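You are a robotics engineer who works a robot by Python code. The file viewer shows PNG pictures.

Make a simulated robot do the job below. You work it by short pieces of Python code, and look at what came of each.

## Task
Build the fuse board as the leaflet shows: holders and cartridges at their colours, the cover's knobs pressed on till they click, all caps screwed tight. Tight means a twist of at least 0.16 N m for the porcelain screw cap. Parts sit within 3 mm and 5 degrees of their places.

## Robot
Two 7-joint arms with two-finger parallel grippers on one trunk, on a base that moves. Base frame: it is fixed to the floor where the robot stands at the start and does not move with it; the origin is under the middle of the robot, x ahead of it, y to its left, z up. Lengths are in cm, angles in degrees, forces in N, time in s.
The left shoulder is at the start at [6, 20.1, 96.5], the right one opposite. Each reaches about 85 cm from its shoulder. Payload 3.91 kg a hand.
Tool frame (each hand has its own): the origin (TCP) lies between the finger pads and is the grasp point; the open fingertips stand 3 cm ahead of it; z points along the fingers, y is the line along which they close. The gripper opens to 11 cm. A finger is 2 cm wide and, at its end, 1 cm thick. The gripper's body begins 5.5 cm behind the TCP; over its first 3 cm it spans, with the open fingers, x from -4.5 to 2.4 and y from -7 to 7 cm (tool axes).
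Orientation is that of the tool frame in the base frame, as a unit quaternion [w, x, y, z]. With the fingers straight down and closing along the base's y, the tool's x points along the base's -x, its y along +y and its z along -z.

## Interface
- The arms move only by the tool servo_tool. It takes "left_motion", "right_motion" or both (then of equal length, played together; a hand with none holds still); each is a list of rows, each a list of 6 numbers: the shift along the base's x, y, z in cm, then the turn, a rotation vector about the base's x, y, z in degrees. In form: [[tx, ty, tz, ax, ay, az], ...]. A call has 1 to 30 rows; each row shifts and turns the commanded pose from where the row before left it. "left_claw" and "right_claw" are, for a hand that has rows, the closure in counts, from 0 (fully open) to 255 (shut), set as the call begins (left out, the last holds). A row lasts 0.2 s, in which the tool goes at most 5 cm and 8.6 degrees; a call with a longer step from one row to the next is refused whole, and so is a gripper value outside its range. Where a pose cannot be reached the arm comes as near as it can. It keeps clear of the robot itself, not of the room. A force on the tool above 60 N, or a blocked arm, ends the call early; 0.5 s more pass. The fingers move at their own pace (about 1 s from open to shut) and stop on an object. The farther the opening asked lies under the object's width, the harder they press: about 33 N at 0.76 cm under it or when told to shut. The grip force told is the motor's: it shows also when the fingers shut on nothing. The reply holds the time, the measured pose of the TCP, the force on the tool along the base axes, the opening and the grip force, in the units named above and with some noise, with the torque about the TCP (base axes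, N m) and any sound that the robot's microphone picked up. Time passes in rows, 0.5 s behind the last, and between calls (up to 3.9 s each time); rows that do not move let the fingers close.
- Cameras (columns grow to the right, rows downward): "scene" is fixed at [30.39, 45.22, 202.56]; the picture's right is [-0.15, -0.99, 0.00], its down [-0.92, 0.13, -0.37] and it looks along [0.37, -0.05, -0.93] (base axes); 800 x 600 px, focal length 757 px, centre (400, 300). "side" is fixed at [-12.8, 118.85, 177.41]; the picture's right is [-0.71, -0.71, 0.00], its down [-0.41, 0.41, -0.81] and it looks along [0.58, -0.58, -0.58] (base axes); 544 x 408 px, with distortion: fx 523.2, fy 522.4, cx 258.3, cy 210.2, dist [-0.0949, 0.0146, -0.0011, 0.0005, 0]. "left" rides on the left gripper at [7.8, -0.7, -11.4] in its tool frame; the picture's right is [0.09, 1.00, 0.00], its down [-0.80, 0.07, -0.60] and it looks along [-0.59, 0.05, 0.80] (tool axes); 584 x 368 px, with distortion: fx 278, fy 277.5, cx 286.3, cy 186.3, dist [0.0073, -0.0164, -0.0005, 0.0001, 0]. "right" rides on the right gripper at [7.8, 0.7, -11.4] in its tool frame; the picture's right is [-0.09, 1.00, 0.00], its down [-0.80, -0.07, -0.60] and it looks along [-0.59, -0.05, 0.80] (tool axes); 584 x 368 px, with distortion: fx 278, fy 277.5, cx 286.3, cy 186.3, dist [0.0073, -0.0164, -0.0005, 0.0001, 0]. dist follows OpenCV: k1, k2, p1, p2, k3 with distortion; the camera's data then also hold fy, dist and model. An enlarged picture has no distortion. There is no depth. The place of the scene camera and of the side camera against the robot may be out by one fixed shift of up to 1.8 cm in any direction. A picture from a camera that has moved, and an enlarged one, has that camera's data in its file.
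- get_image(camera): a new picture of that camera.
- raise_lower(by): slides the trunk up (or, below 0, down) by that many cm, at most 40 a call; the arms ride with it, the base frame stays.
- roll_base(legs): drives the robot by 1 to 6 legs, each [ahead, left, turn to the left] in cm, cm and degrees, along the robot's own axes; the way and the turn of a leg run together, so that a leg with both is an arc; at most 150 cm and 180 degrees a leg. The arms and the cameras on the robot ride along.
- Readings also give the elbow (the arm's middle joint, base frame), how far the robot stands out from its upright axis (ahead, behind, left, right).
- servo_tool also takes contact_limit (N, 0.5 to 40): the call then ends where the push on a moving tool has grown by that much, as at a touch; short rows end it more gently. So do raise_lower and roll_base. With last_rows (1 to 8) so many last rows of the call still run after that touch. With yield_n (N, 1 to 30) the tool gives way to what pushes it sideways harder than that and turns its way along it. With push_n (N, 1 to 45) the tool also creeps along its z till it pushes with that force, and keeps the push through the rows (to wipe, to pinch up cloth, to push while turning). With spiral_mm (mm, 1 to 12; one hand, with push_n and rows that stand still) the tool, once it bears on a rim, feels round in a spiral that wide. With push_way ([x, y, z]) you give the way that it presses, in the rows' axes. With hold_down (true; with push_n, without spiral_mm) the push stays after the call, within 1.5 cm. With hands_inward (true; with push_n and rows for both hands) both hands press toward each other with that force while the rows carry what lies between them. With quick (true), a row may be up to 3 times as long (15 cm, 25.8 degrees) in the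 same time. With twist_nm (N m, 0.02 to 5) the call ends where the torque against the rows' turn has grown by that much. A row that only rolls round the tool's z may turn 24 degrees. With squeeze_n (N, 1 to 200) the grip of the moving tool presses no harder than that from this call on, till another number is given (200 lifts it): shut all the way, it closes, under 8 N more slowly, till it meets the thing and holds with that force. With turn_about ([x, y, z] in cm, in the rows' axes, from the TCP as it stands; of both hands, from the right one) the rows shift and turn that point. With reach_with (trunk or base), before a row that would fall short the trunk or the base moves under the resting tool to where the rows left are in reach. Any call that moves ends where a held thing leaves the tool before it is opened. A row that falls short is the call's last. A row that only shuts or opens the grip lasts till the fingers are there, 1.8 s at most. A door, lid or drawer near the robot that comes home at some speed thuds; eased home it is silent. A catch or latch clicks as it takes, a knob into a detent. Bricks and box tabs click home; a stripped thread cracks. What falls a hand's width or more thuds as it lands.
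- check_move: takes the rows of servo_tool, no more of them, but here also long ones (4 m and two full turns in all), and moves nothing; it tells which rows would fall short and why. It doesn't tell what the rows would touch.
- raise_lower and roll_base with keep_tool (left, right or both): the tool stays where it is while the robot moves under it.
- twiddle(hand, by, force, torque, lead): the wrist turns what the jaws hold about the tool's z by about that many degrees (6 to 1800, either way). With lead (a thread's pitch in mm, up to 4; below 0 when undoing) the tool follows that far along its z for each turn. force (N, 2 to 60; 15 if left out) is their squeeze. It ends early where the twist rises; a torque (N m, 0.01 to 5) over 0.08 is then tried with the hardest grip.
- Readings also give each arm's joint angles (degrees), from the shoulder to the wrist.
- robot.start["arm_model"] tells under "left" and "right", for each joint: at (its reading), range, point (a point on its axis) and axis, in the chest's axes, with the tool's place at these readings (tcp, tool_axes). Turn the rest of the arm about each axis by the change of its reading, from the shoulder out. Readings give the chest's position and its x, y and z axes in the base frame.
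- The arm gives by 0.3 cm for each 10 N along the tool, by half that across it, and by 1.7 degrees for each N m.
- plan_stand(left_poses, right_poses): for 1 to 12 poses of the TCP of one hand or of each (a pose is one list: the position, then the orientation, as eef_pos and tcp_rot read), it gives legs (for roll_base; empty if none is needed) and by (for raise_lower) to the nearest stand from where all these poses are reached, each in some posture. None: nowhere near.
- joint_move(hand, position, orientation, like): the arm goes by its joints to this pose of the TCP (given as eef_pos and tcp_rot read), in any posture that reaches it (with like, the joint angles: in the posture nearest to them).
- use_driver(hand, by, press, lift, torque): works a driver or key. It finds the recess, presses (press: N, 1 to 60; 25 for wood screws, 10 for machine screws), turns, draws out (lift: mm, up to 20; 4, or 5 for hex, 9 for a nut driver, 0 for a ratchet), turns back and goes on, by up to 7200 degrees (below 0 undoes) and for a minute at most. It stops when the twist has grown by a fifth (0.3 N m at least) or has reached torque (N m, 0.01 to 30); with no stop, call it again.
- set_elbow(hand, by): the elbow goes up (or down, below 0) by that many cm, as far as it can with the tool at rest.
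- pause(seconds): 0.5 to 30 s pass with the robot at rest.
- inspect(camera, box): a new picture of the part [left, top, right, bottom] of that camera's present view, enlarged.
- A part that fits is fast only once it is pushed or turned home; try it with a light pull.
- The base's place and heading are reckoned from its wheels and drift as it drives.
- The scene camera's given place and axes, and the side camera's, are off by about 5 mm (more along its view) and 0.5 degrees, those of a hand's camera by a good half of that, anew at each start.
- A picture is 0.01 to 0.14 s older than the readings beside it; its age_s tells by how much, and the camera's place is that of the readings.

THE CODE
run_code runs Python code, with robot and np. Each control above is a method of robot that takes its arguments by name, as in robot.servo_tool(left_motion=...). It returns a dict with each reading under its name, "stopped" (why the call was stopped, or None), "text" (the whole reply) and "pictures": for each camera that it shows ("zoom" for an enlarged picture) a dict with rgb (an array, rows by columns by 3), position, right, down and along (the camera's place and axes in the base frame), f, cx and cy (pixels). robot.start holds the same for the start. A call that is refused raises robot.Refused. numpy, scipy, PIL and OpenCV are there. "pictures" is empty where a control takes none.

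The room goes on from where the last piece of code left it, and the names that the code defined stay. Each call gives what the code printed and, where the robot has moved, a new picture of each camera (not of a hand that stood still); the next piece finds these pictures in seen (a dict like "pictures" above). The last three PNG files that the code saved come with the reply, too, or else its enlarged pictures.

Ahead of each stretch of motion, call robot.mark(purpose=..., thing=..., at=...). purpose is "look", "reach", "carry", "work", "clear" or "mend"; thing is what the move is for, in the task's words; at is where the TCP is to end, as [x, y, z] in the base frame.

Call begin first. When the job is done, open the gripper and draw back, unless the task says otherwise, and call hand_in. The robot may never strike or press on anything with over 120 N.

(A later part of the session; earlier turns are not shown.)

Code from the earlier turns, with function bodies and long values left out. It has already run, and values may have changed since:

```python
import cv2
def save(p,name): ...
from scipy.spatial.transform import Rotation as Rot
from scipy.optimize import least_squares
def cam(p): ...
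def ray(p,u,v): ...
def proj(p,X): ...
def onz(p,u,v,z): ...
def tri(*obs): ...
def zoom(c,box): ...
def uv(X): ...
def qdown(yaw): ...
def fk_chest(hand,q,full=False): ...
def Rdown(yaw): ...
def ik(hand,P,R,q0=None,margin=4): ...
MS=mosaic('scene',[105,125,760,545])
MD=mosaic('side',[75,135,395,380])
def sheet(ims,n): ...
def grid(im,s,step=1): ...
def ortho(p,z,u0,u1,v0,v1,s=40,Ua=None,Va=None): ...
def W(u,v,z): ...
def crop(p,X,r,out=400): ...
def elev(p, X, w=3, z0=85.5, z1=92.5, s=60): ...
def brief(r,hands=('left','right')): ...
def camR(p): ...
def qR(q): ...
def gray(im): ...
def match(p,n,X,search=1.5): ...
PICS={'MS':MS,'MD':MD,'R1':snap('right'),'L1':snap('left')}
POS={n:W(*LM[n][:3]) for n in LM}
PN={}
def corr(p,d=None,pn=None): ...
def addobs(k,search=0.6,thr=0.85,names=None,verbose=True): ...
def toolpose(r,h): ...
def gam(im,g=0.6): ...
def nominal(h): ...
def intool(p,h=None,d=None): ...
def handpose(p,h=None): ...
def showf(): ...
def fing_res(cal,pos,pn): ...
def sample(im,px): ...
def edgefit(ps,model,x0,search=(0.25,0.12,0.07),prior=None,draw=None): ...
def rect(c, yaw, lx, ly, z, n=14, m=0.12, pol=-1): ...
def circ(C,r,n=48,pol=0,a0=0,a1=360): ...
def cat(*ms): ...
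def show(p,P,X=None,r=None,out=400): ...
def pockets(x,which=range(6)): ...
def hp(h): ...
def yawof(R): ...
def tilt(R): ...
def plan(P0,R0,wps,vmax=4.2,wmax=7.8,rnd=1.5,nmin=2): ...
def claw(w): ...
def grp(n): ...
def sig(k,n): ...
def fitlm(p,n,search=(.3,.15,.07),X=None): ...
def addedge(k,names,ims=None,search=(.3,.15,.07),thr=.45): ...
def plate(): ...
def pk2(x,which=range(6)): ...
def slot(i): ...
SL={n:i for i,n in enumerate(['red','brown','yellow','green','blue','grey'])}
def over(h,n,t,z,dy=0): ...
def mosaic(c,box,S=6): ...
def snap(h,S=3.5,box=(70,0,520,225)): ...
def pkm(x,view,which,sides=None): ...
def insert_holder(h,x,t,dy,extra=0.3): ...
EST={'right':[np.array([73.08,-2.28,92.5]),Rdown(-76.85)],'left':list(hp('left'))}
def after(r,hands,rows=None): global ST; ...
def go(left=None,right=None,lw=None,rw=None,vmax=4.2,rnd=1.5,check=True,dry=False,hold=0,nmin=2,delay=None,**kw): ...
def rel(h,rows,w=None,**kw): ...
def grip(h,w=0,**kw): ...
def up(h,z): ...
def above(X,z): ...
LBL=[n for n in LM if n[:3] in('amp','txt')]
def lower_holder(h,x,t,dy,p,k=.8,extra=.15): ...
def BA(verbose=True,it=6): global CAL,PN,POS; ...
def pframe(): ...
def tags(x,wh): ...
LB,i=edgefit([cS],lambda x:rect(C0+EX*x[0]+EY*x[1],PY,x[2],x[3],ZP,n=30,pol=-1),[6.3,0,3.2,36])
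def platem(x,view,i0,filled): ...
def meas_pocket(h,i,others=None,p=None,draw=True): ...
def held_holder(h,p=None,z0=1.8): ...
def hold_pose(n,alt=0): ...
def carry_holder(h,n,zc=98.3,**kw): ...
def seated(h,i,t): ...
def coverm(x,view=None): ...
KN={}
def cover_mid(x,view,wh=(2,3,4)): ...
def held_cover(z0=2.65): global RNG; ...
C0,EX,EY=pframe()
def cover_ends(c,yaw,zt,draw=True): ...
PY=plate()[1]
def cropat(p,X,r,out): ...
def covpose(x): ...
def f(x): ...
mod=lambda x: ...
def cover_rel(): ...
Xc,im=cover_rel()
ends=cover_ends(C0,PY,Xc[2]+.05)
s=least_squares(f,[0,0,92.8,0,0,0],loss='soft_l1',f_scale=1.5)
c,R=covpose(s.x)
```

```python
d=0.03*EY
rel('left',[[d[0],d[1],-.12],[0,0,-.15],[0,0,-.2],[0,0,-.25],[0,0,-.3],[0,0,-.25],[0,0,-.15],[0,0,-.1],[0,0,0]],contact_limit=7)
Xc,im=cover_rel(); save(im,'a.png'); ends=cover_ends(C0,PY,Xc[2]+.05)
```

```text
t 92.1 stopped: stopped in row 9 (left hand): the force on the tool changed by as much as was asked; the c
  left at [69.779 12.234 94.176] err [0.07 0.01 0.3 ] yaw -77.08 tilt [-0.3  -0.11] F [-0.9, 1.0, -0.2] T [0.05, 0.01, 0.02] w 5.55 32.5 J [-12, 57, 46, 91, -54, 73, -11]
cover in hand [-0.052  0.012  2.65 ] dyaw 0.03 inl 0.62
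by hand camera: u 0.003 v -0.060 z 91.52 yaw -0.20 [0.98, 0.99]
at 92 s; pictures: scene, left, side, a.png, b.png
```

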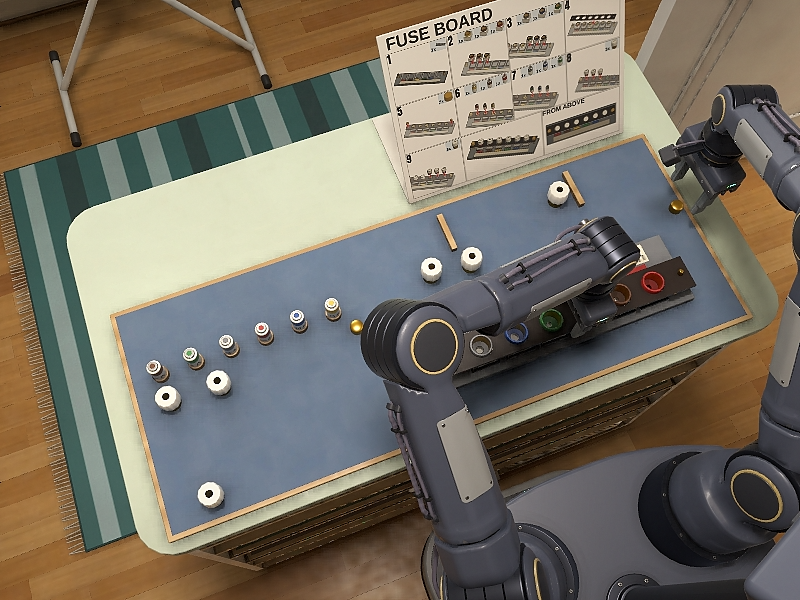

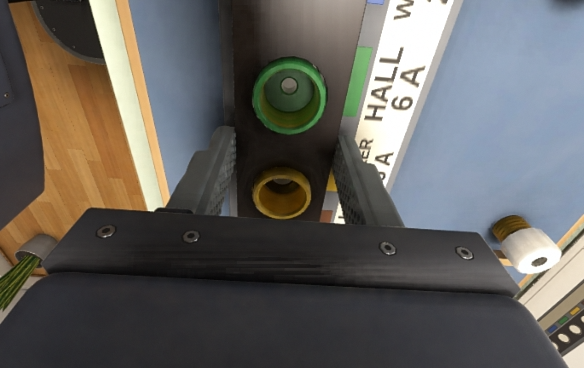

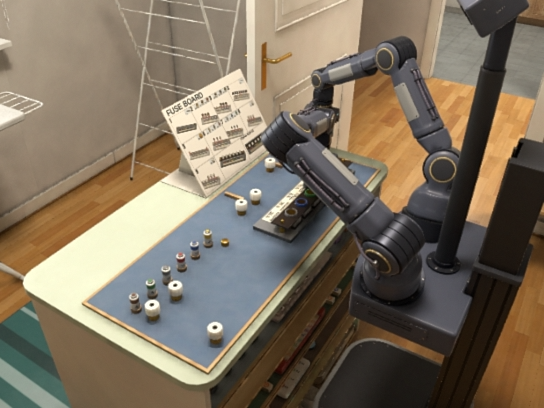

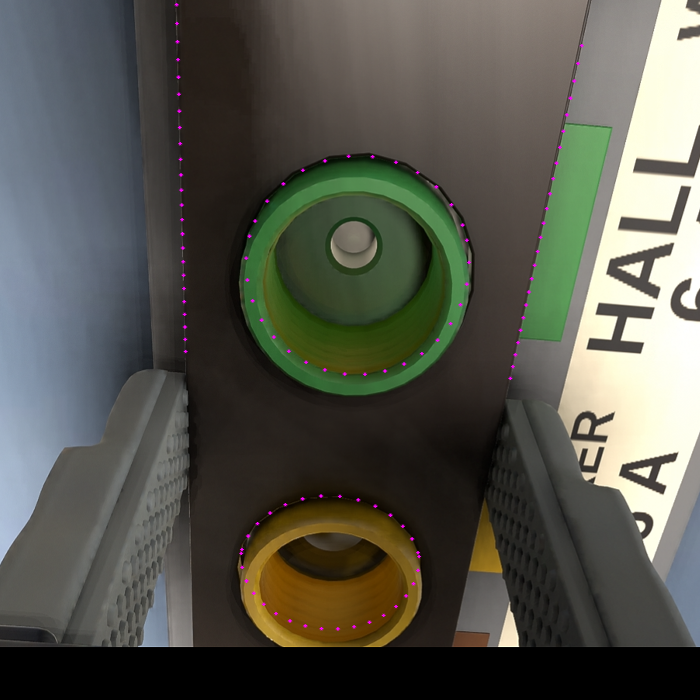

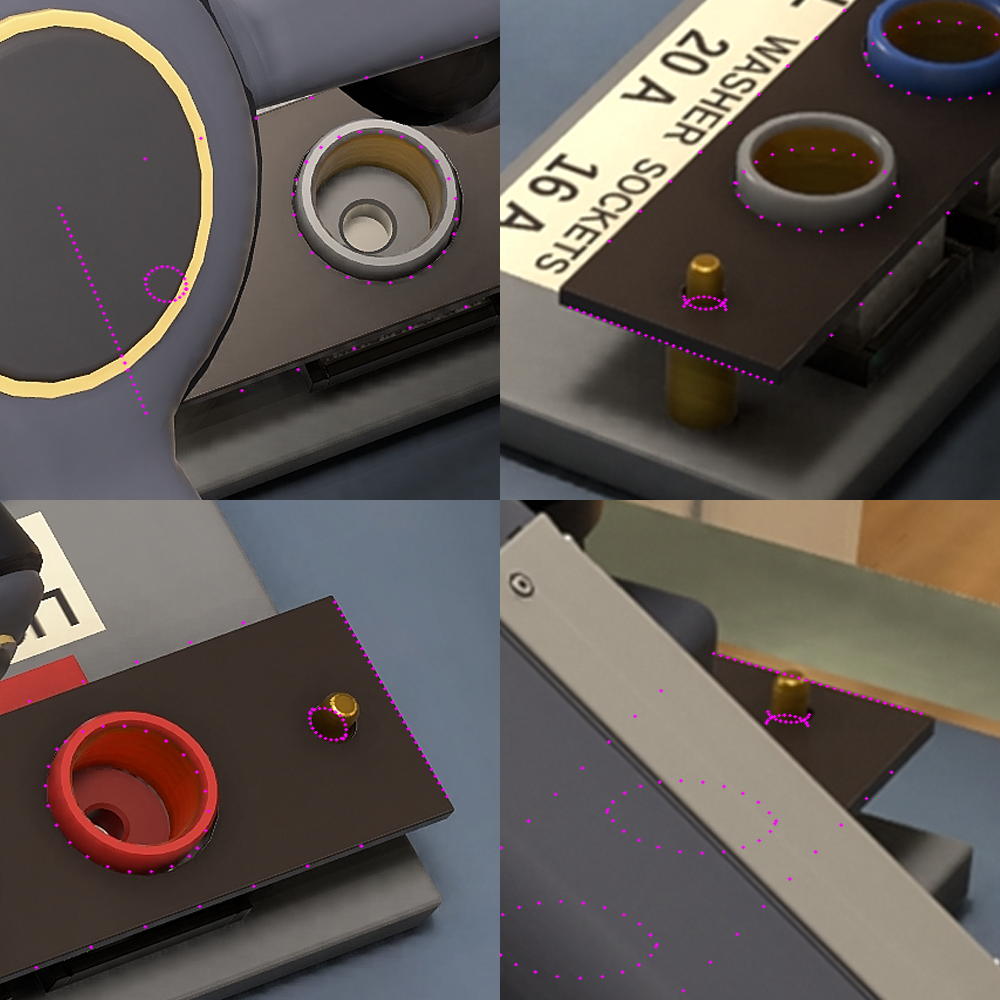

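```python
robot.mark(purpose='clear',thing='cover',at=above(EST['left'][0],98))
grip('left',6.6)
def knobm(x,view,r=1.09,h=1.4):
    C=np.array(x[:3]); v=np.array(view['position'])-C; a=np.degrees(np.arctan2(v[1],v[0]))
    return cat(circ(C-[0,0,.06],r-.02,n=20,pol=0,a0=a+100,a1=a+260),circ(C-[0,0,h-.04],r-.02,n=20,pol=0,a0=a-75,a1=a+75))
p=snap('right',5,(230,60,345,170)); q=corr(p); P,R=handpose(p,'right'); K2=KN['knob2']; ZK=88.17
x,i=edgefit([q],lambda x:knobm([x[0],x[1],ZK],q),K2[:2],(.25,.12,.06)); print(x,i,'rel',x-P[:2],'map rel',K2[:2]-EST['right'][0][:2]); save(show(q,knobm([x[0],x[1],ZK],q)[0],r=2.2),'a.png')
tg=EST['right'][0].copy(); tg[:2]+=x-P[:2]; tg[2]=90.2; K1=KN['knob1']
robot.mark(purpose='reach',thing='knob',at=list(tg))
go(left=[up('left',98.5),(above(K1,98.5),-82),(above(K1,96),-82)],right=[(tg,None)],rw=3.5,rnd=1.2,hold=1,delay={'right':7},vmax=3.6)
```

```text
t 92.8 stopped: None
  left at [69.674 12.087 94.191] err [-0.06 -0.12  0.02] yaw -77.06 tilt [-0.36 -0.13] F [0.4, -0.1, -0.3] T [0.01, 0.0, -0.01] w 6.64 0.0 J [-12, 58, 46, 91, -54, 73, -11]
[ 88.057 -12.073] 0.525 rel [-0.018  0.135] map rel [-0.021  0.026]
t 96.7 stopped: None
  left at [73.431 45.564 96.072] err [-0.17  0.04  0.08] yaw -81.85 tilt [-0.29 -0.09] F [0.2, -0.2, -0.3] T [0.02, 0.02, 0.01] w 6.64 0.0 J [31, 42, 51, 89, -53, 76, -61]
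  right at [ 87.967 -11.986  90.088] err [-0.12 -0.17 -0.13] yaw -76.72 tilt [-0.08 -0.12] F [-0.5, 0.1, 0.5] T [0.04, -0.02, 0.0] w 3.52 0.1 J [-5, 42, -33, 81, 3, 54, 68]
at 97 s; pictures: scene, right, left, side, a.png
```

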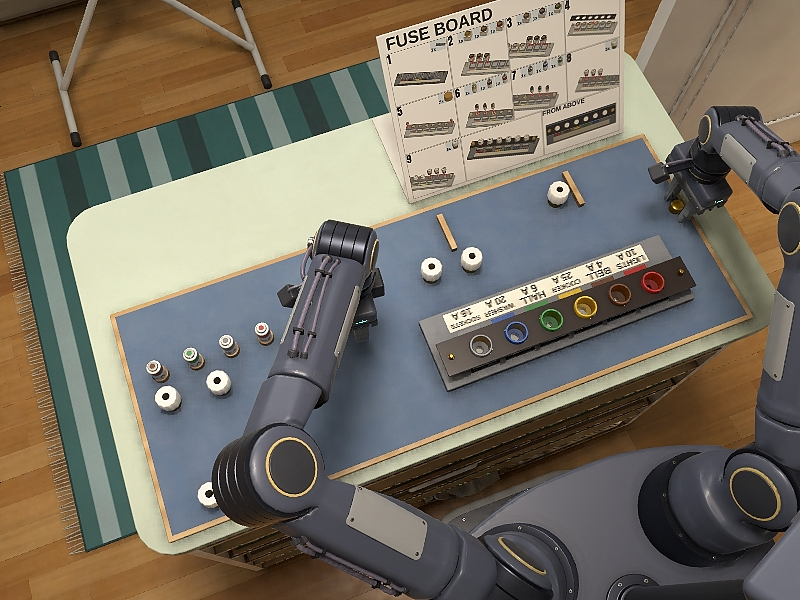

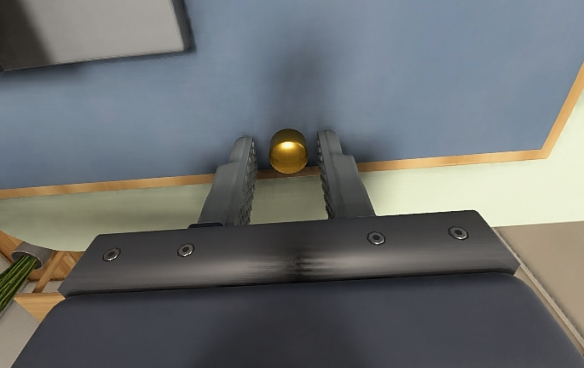

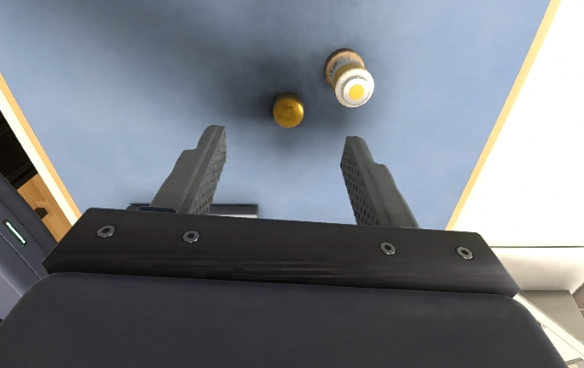

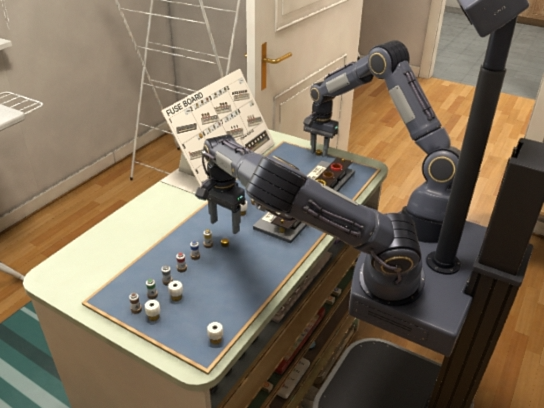

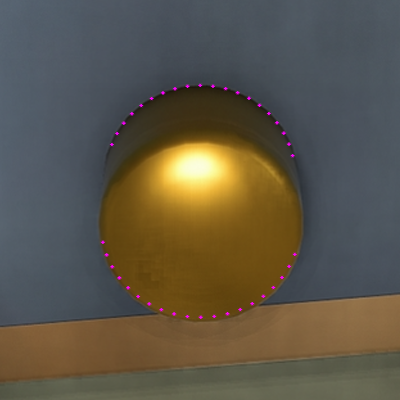

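```python
grip('right',0)
def held_knob(h,z0=1.9):
    p=zoom(h,[237,115,337,180])|{'cam':h}; q=corr(p); P,R=handpose(p,h); X=P+R@[0,0,z0]
    x,i=edgefit([q],lambda x:knobm(x,q),X,(.25,.12,.06),prior=[1,1,.06]); t=R.T@(x-P); print('knob in hand',t,'inl %.2f'%i); return t,show(q,knobm(x,q)[0],r=2.2)
tk,im=held_knob('right',EST['right'][0][2]-ZK)
M2=mosaic('scene',[415,230,705,395]); D2=mosaic('side',[250,160,360,245]); qS,qD=corr(M2),corr(D2)
PICS['M2']=M2
for n in('amp0','amp2','amp5'): m=match(qS,n,POS[n],.4); print(n,np.round(m[1:],3))
RING={}; ims=[im]
for n,i in SL.items():
    s0=slot(i); x,inl=edgefit([qS],lambda x: cat(circ([x[0],x[1],92.24],1.495,pol=0)),s0[:2],(.12,.07,.05)); RING[n]=x; print(n,(x-s0[:2])@EX[:2],(x-s0[:2])@EY[:2],inl)
for n in('post1','post2'):
    ims.append(show(qS,np.vstack([circ(POS[n]+[0,0,1.5],.27,24)[0],circ(POS[n]+[0,0,.38],.46,24)[0]]),r=1.5))
ims.append(show(qD,np.vstack([circ(POS['post2']+[0,0,1.5],.27,24)[0],circ(POS['post2']+[0,0,.38],.46,24)[0]]),r=1.5))
save(np.hstack(ims),'a.png'); save(ortho(qS,91.4,64,80,-26,21,30),'b.png')
```

```text
t 97.5 stopped: None
  right at [ 87.98  -11.943  90.076] err [-0.08 -0.08 -0.09] yaw -76.86 tilt [-0.1  -0.18] F [0.0, 0.6, 0.2] T [0.01, 0.0, 0.02] w 2.06 33.0 J [-5, 42, -33, 81, 3, 54, 68]
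knob in hand [0.146 0.001 1.608] inl 0.95
amp0 [0.993 0.004 0.003]
amp2 [0.995 0.001 0.002]
amp5 [ 0.996 -0.001  0.002]
red 0.011986099486690757 -0.011230534291330859 0.8958333333333334
brown 0.04507281058240771 -0.04655215549972675 0.9583333333333334
yellow 0.05235424636766333 -0.020573844882505538 1.0
green -0.018073125550846458 -0.05132752266600467 0.9583333333333334
blue 0.03796616177759201 -0.049394570256831034 0.8541666666666666
grey 0.04575513472432506 -0.014799021356088564 1.0
at 98 s; pictures: scene, right, side, a.png, b.png
```

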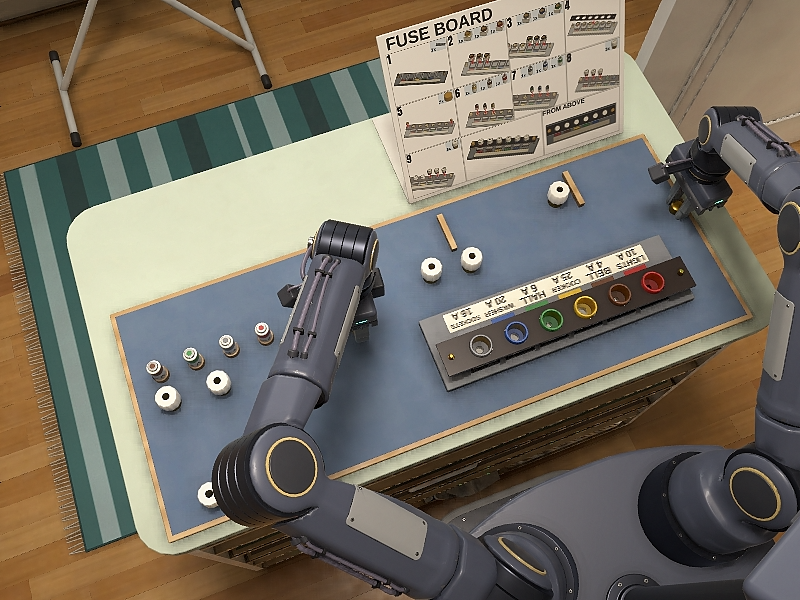

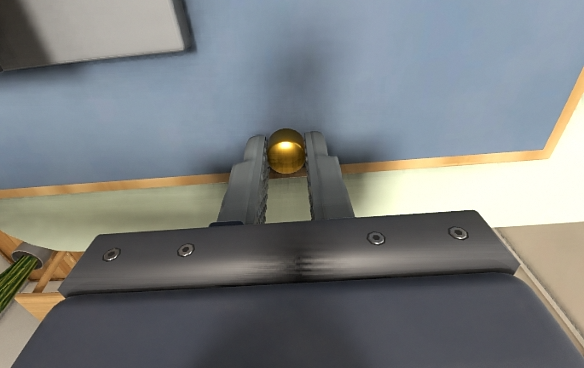

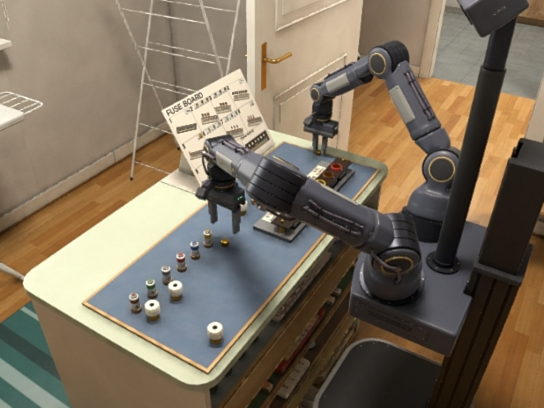

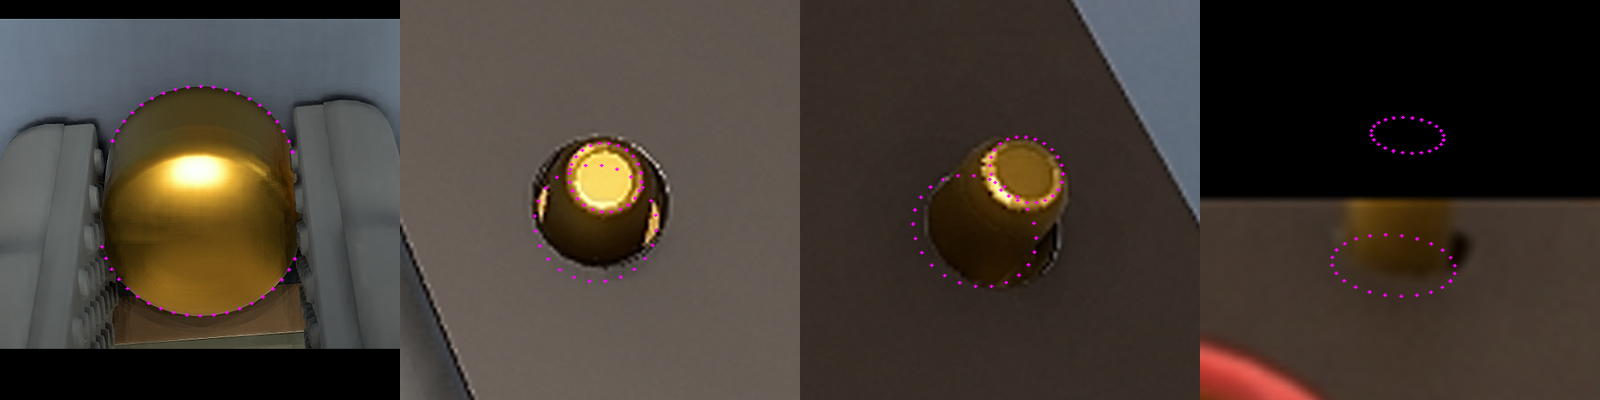

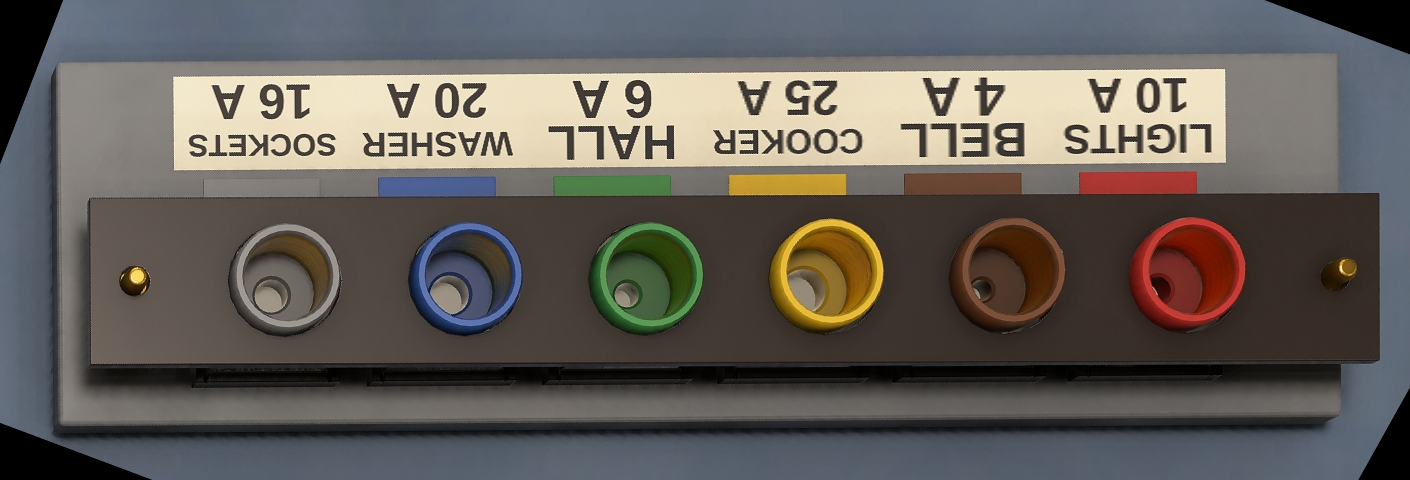

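```python
def fit_multi(views,modf,x0,prior,search=(.15,.08,.05)):
    # each view has its own outline; joint fit
    x=np.array(x0,float)
    for s in search:
        T=[]
        for p in views:
            im=cv2.GaussianBlur(p['rgb'].astype(np.float32),(0,0),0.8); P,N,pol=modf(x,p); t=np.linspace(-s,s,41)
            px=proj(p,(P[:,None]+N[:,None]*t[None,:,None]).reshape(-1,3)).reshape(len(P),41,2); G=np.gradient(sample(im,px),axis=1); g=np.where(pol[:,None]==0,np.linalg.norm(G,axis=2),pol[:,None]*G.sum(2)/1.7)
            j=g[:,1:-1].argmax(1)+1; E=proj(p,P+N*t[j][:,None]); tg=proj(p,P+np.cross(N,[0,0,1.])*.05)-proj(p,P); nn=np.stack([-tg[:,1],tg[:,0]],1); nn/=np.linalg.norm(nn,axis=1)[:,None]
            T.append((p,E,nn,((P-p['position'])@p['along'])/p['f']))
        so=least_squares(lambda x: np.concatenate([((proj(p,modf(x,p)[0])-E)*nn).sum(1)*sc/.012 for p,E,nn,sc in T]+[(x-np.array(x0))/np.array(prior)]),x,loss='cauchy'); x=so.x
    return x,(abs(so.fun)<2).mean()
def km(x,view):
    C=np.array(x[:3]); v=np.array(view['position'])-C; a=np.degrees(np.arctan2(v[1],v[0]))
    return cat(circ(C,x[3],n=24,pol=0,a0=a+95,a1=a+265),circ(C-[0,0,x[4]],x[5],n=24,pol=0,a0=a-85,a1=a+85))
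ims=[]
for n,k in(('knob1','L1'),('knob2','R1')):
    vs=[corr(MS),corr(MD),corr(PICS[k],pn=PN[k])]; x,i=fit_multi(vs,km,[*KN[n][:2],88.1,1.08,1.3,1.08],[1,1,1,.2,.5,.2]); print(n,x,i); KN[n]=x[:3]; KD=x[3:]
    ims+=[show(v,km(x,v)[0],r=1.8,out=300) for v in vs]
ph=zoom('right',[237,115,337,180])|{'cam':'right'}; q=corr(ph); P,R=handpose(ph,'right')
for z in(1.7,1.9,2.1):
    x,i=fit_multi([q],km,[*(P+R@[0,0,z]),*KD],[1,1,.001,.05,.1,.05]); print(z,R.T@(x[:3]-P),x[3:],i)
print('TCP z',P[2],EST['right'][0][2],'-> top at',EST['right'][0][2]-KN['knob2'][2])
save(sheet(ims,3),'a.png')
```

```text
knob1 [73.548 45.556 88.126  1.064  1.357  1.09 ] 0.8266666666666667
knob2 [ 88.111 -11.973  88.16    1.048   1.364   1.1  ] 0.9
1.7 [ 0.145 -0.004  1.7  ] [1.09  1.292 1.064] 0.9629629629629629
1.9 [-0.011 -0.01   1.9  ] [1.071 1.364 1.094] 0.8333333333333334
2.1 [-0.124 -0.021  2.1  ] [1.091 1.379 1.109] 0.8888888888888888
TCP z 90.03294265493729 90.13438187864368 -> top at 1.9744926778595868
at 98 s; pictures: a.png
```

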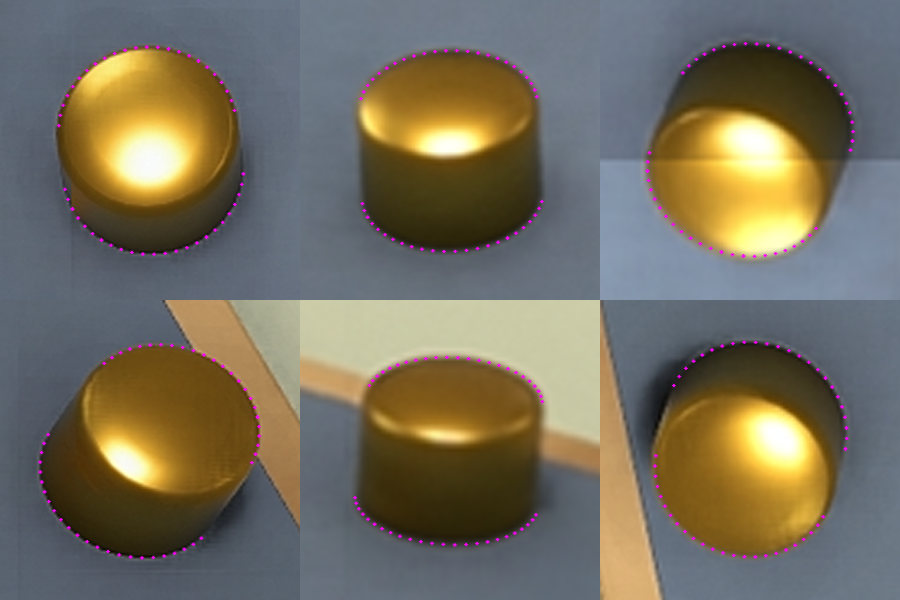

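```python
KD=np.array([1.06,1.36,1.095]); ZR=92.24; ZC=91.52; ZPIN=92.55
def boardm(x,view,c,rings=True,skip=()):
    """the board's edges near point c, shifted by x[:3] and turned by x[3] about c"""
    zp=POS['amp0'][2]; out=[]; s=(np.array(c)-C0)@EY
    t=s+np.linspace(-4,7,30)[:,None]; t=t[abs(t[:,0])<17.6]
    if len(t):
        out.append((C0+EX*(LB[0]+LB[2]/2)+EY*t+[0,0,zp],np.tile(EX,(len(t),1)),np.full(len(t),-1)))
        out.append((C0+EX*(LB[0]-LB[2]/2)+EY*t+[0,0,zp],np.tile(-EX,(len(t),1)),np.full(len(t),-1)))
    for e in(-1,1):
        if -3<e*18-s<7.5: a=np.linspace(-1.2,1.2,12)[:,None]; out.append((C0+EX*(LB[0]+a)+EY*(LB[1]+e*LB[3]/2)+[0,0,zp],np.tile(e*EY,(12,1)),np.full(12,-1)))
    if rings:
        for n,i in SL.items():
            if -1<(i-2.5)*6-s<7.5 and n not in skip: out.append(circ([*RING[n],ZR],1.495,n=40,pol=0))
    P,N,pol=cat(*out); Rz=Rot.from_euler('z',x[3],degrees=True).as_matrix(); cc=np.array([c[0],c[1],0])
    return (P-cc)@Rz.T+cc+x[:3],N@Rz.T,pol
def locate(h,c,p=None,skip=(),rings=True):
    p=p or snap(h); q=corr(p); c=np.array([c[0],c[1],0.])
    x,i=edgefit([q],lambda x:boardm(x,q,c,rings,skip),[0,0,0,0],(.3,.15,.07),prior=[.5,.5,.12,.3])
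    chk=[]
    for n in LBL:
        if -2.5<(POS[n]-c)@EY<6.5:
            Rz=Rot.from_euler('z',x[3],degrees=True).as_matrix(); m=match(q,n,Rz@(POS[n]-c)+c+x[:3],.4)
            if m and m[1]>.9: chk.append((n,round(m[2],3),round(m[3],3)))
    print('board seen shifted by',x,'inl %.2f'%i,'label check',chk)
    return x,p,show(q,boardm(x,q,c,rings,skip)[0],X=c+EY*2+EX*2+[0,0,91],r=6.5,out=600)
PP=POS['post2']; tk=np.array([-.01,-.01,1.9]); X=np.array([PP[0],PP[1],ZPIN+.6+3.28])
robot.mark(purpose='carry',thing='knob',at=above(PP,ZC+3.28))
go(right=[up('right',97.3),(above(X,97.3),None),(X,None)],rnd=1.2,hold=2)
x,p,im=locate('right',PP); save(im,'a.png'); P,R=handpose(p,'right'); foot=P+R@[tk[0],tk[1],3.28]; print('knob foot minus pin tip',foot-(np.r_[PP[:2],ZPIN]+x[:3]),tilt(R))
```

```text
t 99.4 stopped: None
  right at [74.189 -7.321 96.413] err [-0.04 -0.11 -0.  ] yaw -76.84 tilt [-0.13 -0.21] F [0.6, 0.0, -0.4] T [0.0, -0.01, 0.02] w 2.06 32.8 J [-27, 19, -40, 111, -10, 51, 85]
board seen shifted by [-0.039 -0.047  0.055 -0.035] inl 0.87 label check [('txt5', np.float32(0.014), np.float32(-0.002))]
knob foot minus pin tip [-0.02  -0.069  0.541] [-0.132 -0.214]
at 99 s; pictures: scene, right, side, a.png
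```

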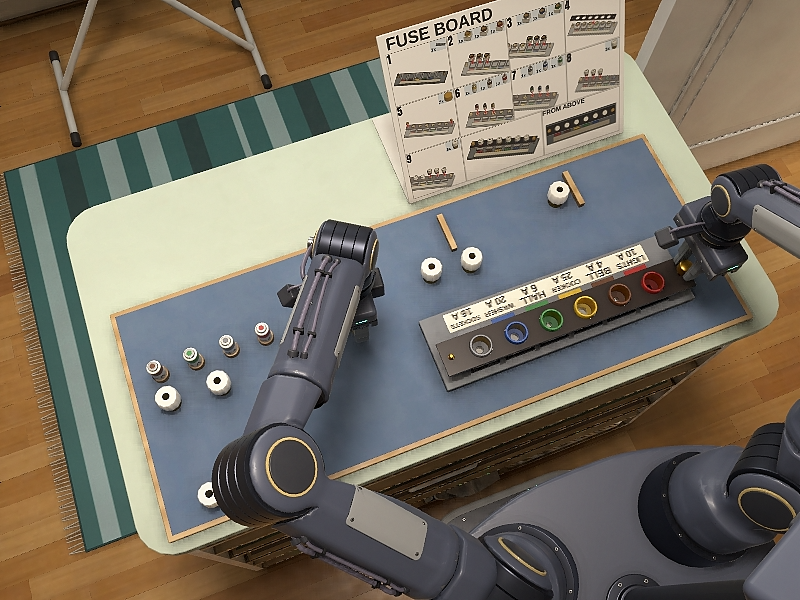

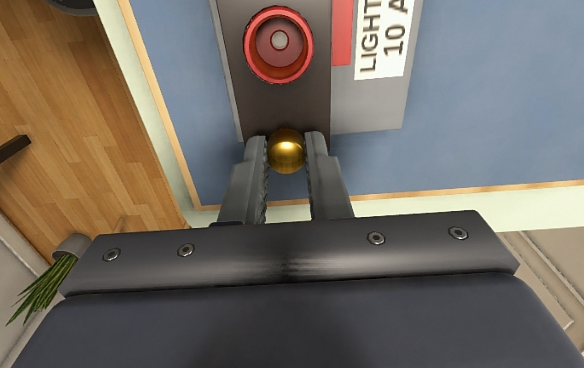

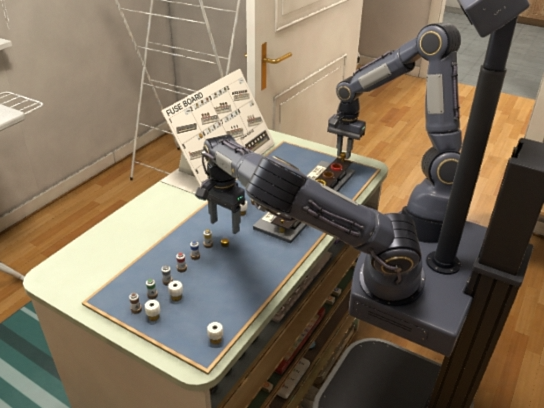

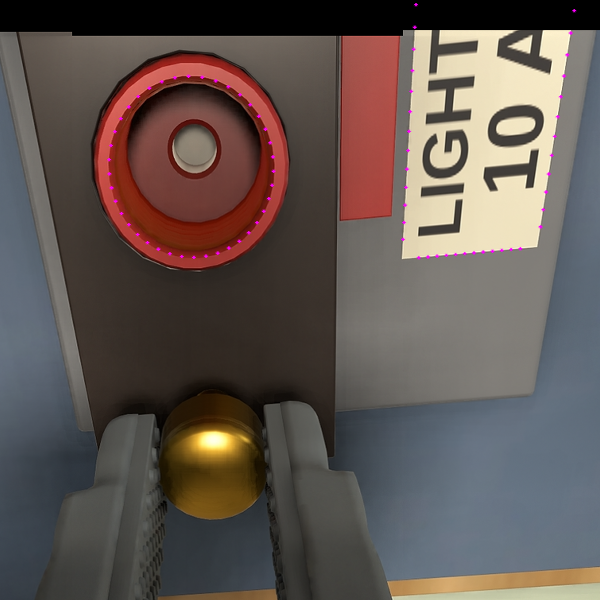

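```python
rel('right',[[.01,.045,-.25],[0,0,-.25],[0,0,-.25],[0,0,-.25],[0,0,-.25],[0,0,-.25],[0,0,-.2],[0,0,-.15],[0,0,0]],contact_limit=8)
def knob_state(h,PP,tz=3.28):
    x,p,im=locate(h,PP); P,R=handpose(p,h); q=corr(p); k,i=fit_multi([q],km,[*(P+R@[0,0,tz-1.38]),*KD],[1,1,.03,.01,.01,.01]); t=R.T@(k[:3]-P)
    print('knob in hand',t,'foot minus pin axis / cover top',k[:3]-[0,0,1.38]-(np.r_[PP[:2],ZC]+x[:3])); save(np.hstack([im,show(q,km(k,q)[0],r=2.2,out=600)]),'a.png')
knob_state('right',PP)
```

```text
t 101.7 stopped: stopped in row 9 (right hand): the force on the tool changed by as much as was asked; the 
  right at [74.175 -7.205 94.864] err [-0.03  0.03  0.32] yaw -76.76 tilt [-0.23 -0.31] F [-1.1, -2.2, -1.1] T [-0.03, 0.01, -0.03] w 2.06 32.6 J [-25, 20, -39, 112, -10, 48, 84]
  > heard: snap
board seen shifted by [-0.033 -0.126  0.187  1.372] inl 0.37 label check [('amp5', np.float32(0.028), np.float32(-0.057)), ('txt5', np.float32(0.056), np.float32(-0.012))]
knob in hand [-0.01  -0.018  1.895] foot minus pin axis / cover top [-0.022  0.073 -0.174]
at 102 s; pictures: scene, right, side, a.png
```

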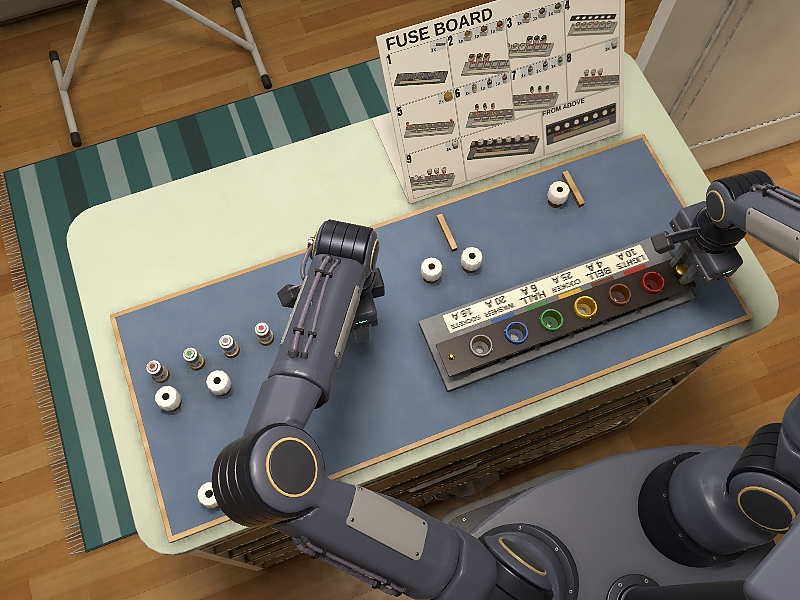

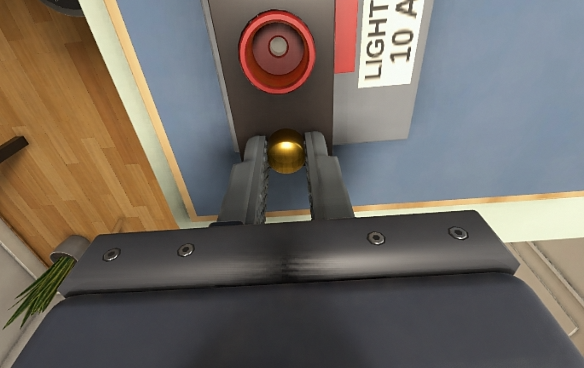

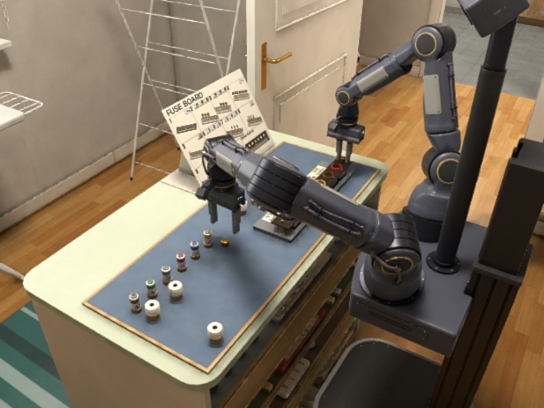

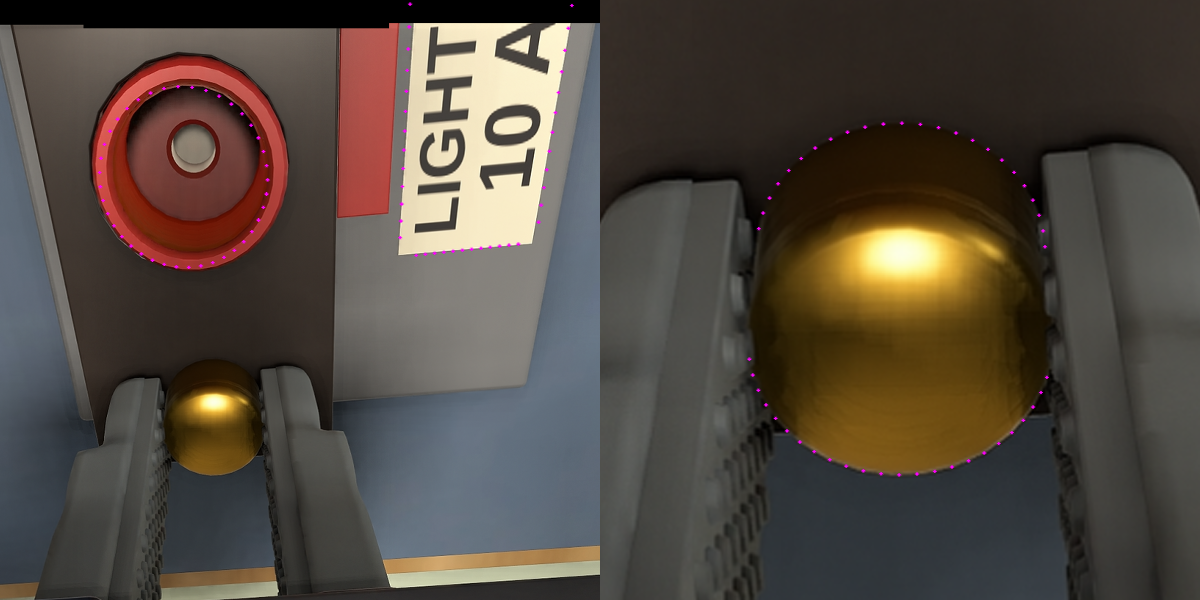

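```python
robot.mark(purpose='work',thing='knob',at=above(PP,ZC+3.28))
r=rel('right',[[0,0,-.2],[0,0,-.15],[0,0,-.1],[0,0,0],[0,0,0]],contact_limit=18)
z1=hp('right')[0][2]
r=rel('right',[[0,0,.25],[0,0,.2],[0,0,.1],[0,0,0],[0,0,0]])
```

```text
t 102.8 stopped: None
  right at [74.174 -7.205 94.864] err [-0.01  0.03  0.02] yaw -76.76 tilt [-0.18 -0.31] F [-2.5, -2.3, 13.1] T [-0.02, 0.1, 0.02] w 2.06 33.1 J [-25, 21, -39, 112, -9, 48, 84]
t 103.9 stopped: None
  right at [74.178 -7.206 94.867] err [ 0.01 -0.03 -0.09] yaw -76.74 tilt [-0.26 -0.22] F [-3.5, 1.4, -1.2] T [0.0, -0.05, 0.0] w 2.06 32.5 J [-25, 20, -39, 112, -9, 48, 84]
at 104 s; pictures: scene, side
```

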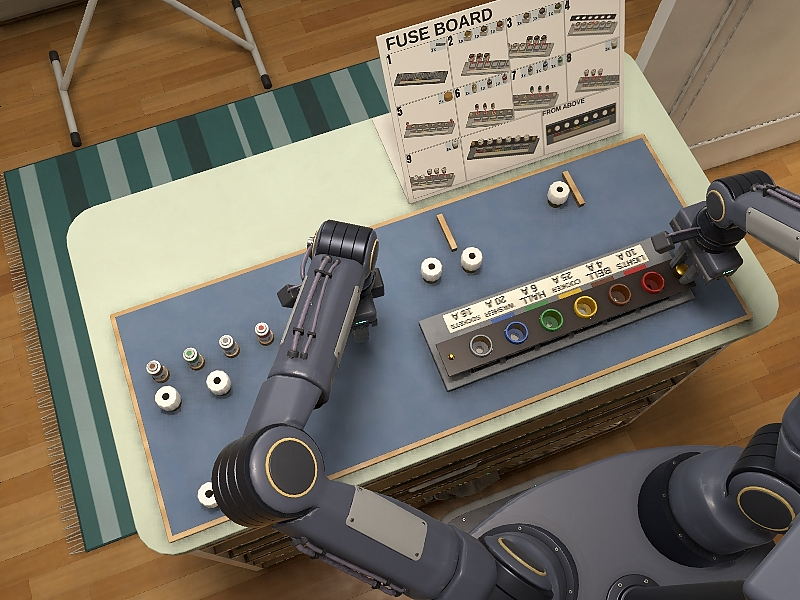

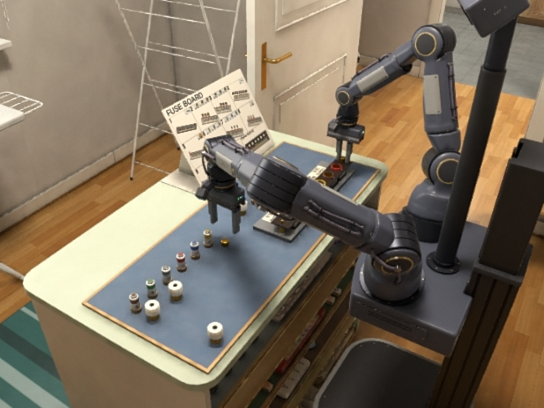

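```python
r=rel('right',[[0,0,.11],[0,0,0],[0,0,0]])
```

```text
t 104.6 stopped: None
  right at [74.176 -7.202 94.872] err [-0.05  0.   -0.06] yaw -76.75 tilt [-0.22 -0.28] F [0.2, -0.5, -5.7] T [-0.03, 0.0, 0.03] w 2.06 33.2 J [-25, 20, -39, 112, -10, 48, 84]
at 105 s; pictures: scene, side
```

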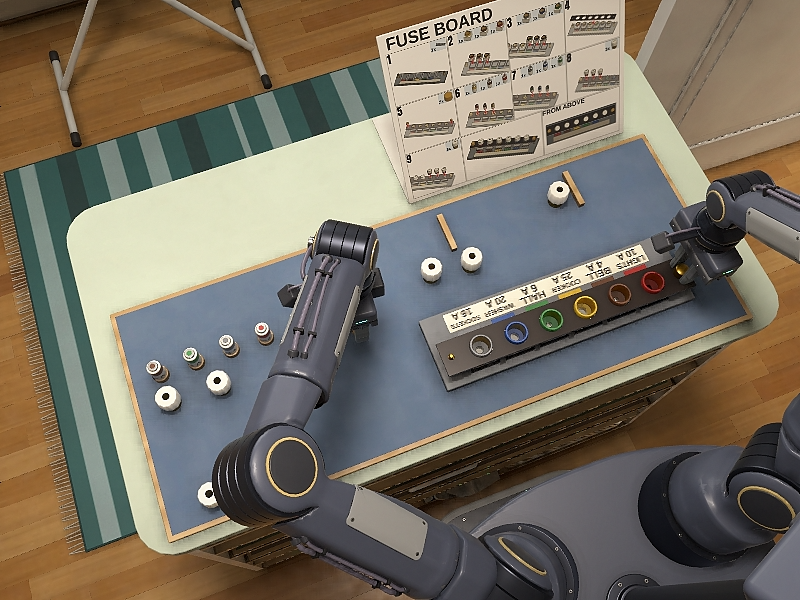

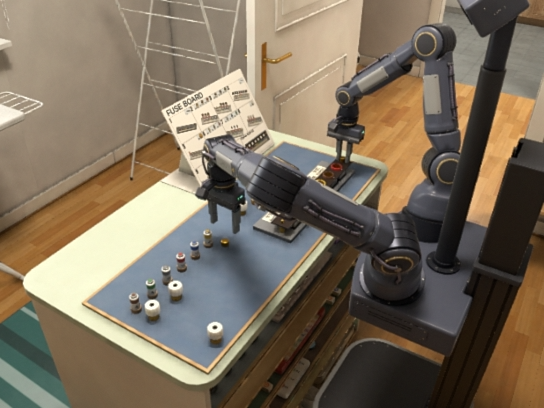

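```python
robot.mark(purpose='clear',thing='knob',at=list(W(78,-42,103)))
grip('right',4.7)
p=snap('left',5,(230,60,345,170)); q=corr(p); P,R=handpose(p,'left'); K1=KN['knob1']
k,i=fit_multi([q],km,[K1[0],K1[1],88.14,*KD],[1,1,.001,.01,.01,.01],(.3,.15,.07)); print(k,i,'rel',k[:2]-P[:2],'map rel',K1[:2]-EST['left'][0][:2]); save(show(q,km(k,q)[0],r=2.2),'b.png')
tg=EST['left'][0].copy(); tg[:2]+=.5*(k[:2]-P[:2])+.5*(K1[:2]-tg[:2]); tg[2]=90.1
robot.mark(purpose='reach',thing='knob',at=list(tg))
go(right=[up('right',99),(W(78,-42,103),-60)],left=[(tg,None)],lw=3.4,rnd=1.2,hold=0,delay={'left':4},vmax=3.6)
```

```text
t 106.4 stopped: None
  right at [74.169 -7.155 94.874] err [-0.04  0.04 -0.24] yaw -76.73 tilt [-0.25 -0.31] F [-0.6, 0.5, 0.1] T [-0.03, 0.01, 0.0] w 4.68 0.0 J [-25, 20, -39, 112, -10, 48, 84]
[73.574 45.584 88.14   1.082  1.359  1.084] 0.9444444444444444 rel [ 0.181 -0.001] map rel [0.002 0.015]
t 108.7 stopped: None
  left at [73.446 45.63  90.044] err [-0.19  0.08 -0.05] yaw -81.82 tilt [-0.36 -0.29] F [0.1, -0.2, -0.1] T [0.02, 0.0, -0.02] w 3.43 0.1 J [31, 47, 46, 92, -57, 69, -59]
  right at [ 85.519 -24.065 103.001] err [ 0.2  -0.24  0.  ] yaw -60.19 tilt [-0.05  0.13] F [-0.6, -0.1, -0.1] T [-0.04, 0.02, -0.01] w 4.68 0.0 J [3, 28, -36, 71, 0, 74, 39]
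at 109 s; pictures: scene, right, left, side, b.png
```

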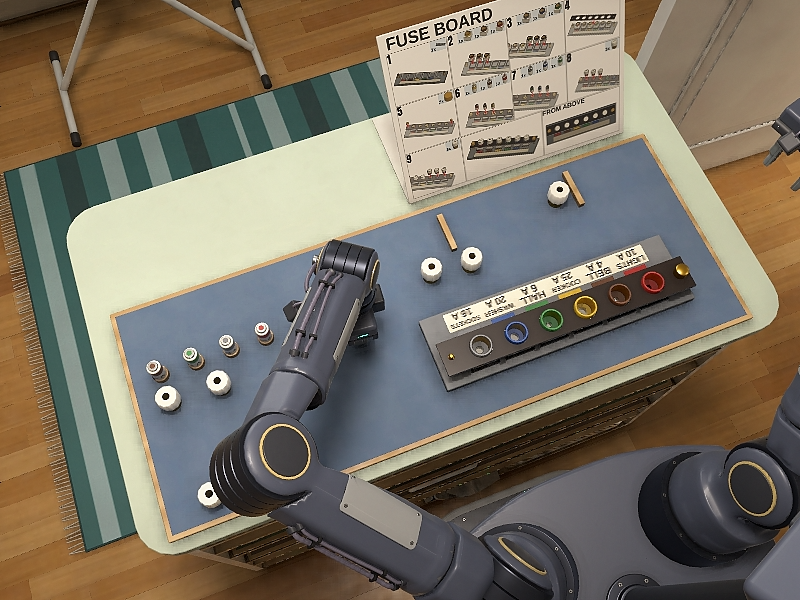

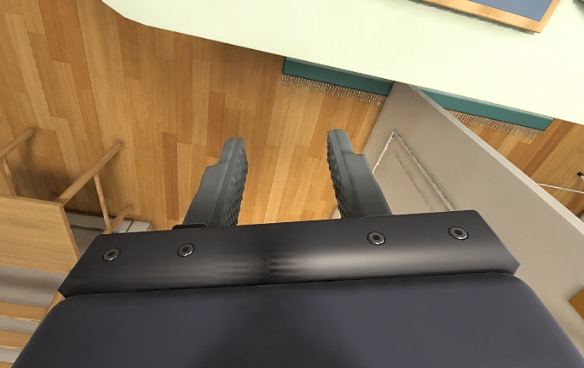

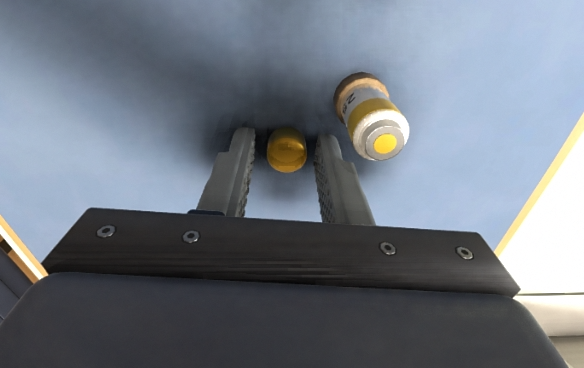

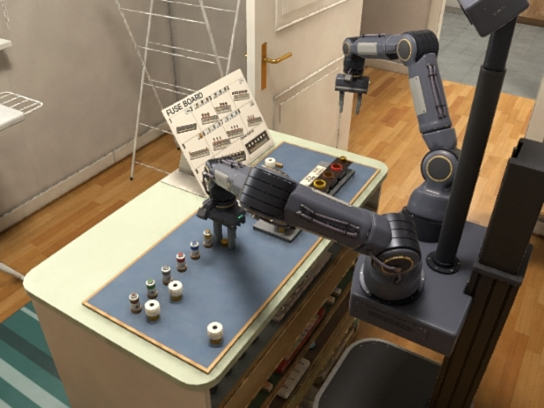

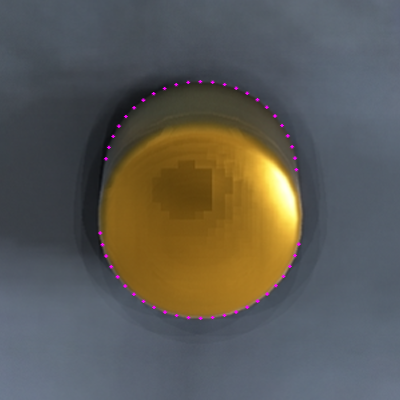

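```python
grip('left',0)
ph=zoom('left',[237,115,337,180])|{'cam':'left'}; q=corr(ph); P,R=handpose(ph,'left'); z0=.5*(EST['left'][0][2]+P[2])-88.14
k,i=fit_multi([q],km,[*(P+R@[0,0,z0]),*KD],[1,1,.05,.01,.01,.01]); tk=R.T@(k[:3]-P); print('knob in hand',tk,z0,i)
M3=mosaic('scene',[415,230,705,395]); qS=corr(M3); D3=mosaic('side',[250,150,360,245]); qD=corr(D3)
def covrect(x,view):
    P,N,pol=rect(x[:2],x[2],5.6,43,x[3],n=40,m=.04,pol=0); k=((np.array(view['position'])-P)*N).sum(1)<0; return P[k],N[k],pol[k]
CV,i=fit_multi([qS,qD],lambda x,v: (lambda m:(m[0],m[1],m[2]))(rect(x[:2],x[2],5.56,42.96,x[3],n=40,m=.04,pol=0)),[C0[0],C0[1],PY,ZC],[1,1,1,.05],(.1,.06)); print('cover',CV,i,(CV[:2]-C0[:2])@EX[:2],(CV[:2]-C0[:2])@EY[:2])
PP=POS['post1']; yaw=PY-90; X=np.array([PP[0],PP[1],ZPIN+.6+tk[2]+1.38])-Rdown(yaw)@[tk[0],tk[1],0]
robot.mark(purpose='carry',thing='knob',at=above(PP,ZC+3.28))
go(left=[up('left',97.3),(above(X,97.3),yaw),(X,yaw)],rnd=1.2,hold=2)
p=snap('left'); q=corr(p)
def endm(x,view,c):
    a=boardm(np.zeros(4),view,c,False); P,N,pol=rect(CV[:2],CV[2],5.58,42.98,ZC,n=120,m=.01,pol=0); s=(P-c)@EY; u=(P-c)@EX
    k=(s>-.5)&((s<1.3)|(abs(u)>1.3)&(abs(u)<2.6)&(np.arange(len(s))%4==0)); P,N,pol=cat(a,(P[k],N[k],pol[k]))
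    Rz=Rot.from_euler('z',x[3],degrees=True).as_matrix(); return (P-c)@Rz.T+c+x[:3],N@Rz.T,pol
c=np.r_[PP[:2],0]; x,i=edgefit([q],lambda x:endm(x,q,c),[0,0,0,0],(.3,.15,.07),prior=[.5,.5,.1,.15]); print(x,i,[np.round(match(q,n,POS[n]+x[:3],.4)[1:],3) for n in('amp0',)])
save(show(q,endm(x,q,c)[0],X=c+EX*2+[0,0,91],r=6.5,out=700),'a.png'); P,R=handpose(p,'left'); foot=P+R@(tk+[0,0,1.38]); print('knob foot minus pin tip',foot-(np.r_[PP[:2],ZPIN]+x[:3]),tilt(R))
```

```text
t 109.2 stopped: None
  left at [73.445 45.649 90.078] err [-0.14  0.07  0.01] yaw -81.82 tilt [-0.42 -0.29] F [0.1, 0.2, -0.6] T [-0.01, 0.01, 0.02] w 2.1 32.6 J [31, 47, 46, 92, -57, 69, -59]
knob in hand [-0.069  0.002  1.912] 1.9069258212305158 0.9444444444444444
cover [69.735 12.166 12.894 91.506] 0.6975308641975309 0.040088673136585394 -0.098260707315574
t 112.0 stopped: None
  left at [65.024 31.692 96.437] err [-0.08 -0.09  0.01] yaw -76.71 tilt [-0.18  0.15] F [-0.4, 0.2, -0.6] T [-0.01, -0.02, 0.02] w 2.09 33.1 J [20, 34, 53, 111, -49, 68, -32]
[-0.062 -0.192 -0.008  0.161] 0.851063829787234 [array([0.975, 0.013, 0.024])]
knob foot minus pin tip [-0.049 -0.009  0.609] [-0.181  0.145]
at 112 s; pictures: scene, left, side, a.png
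```

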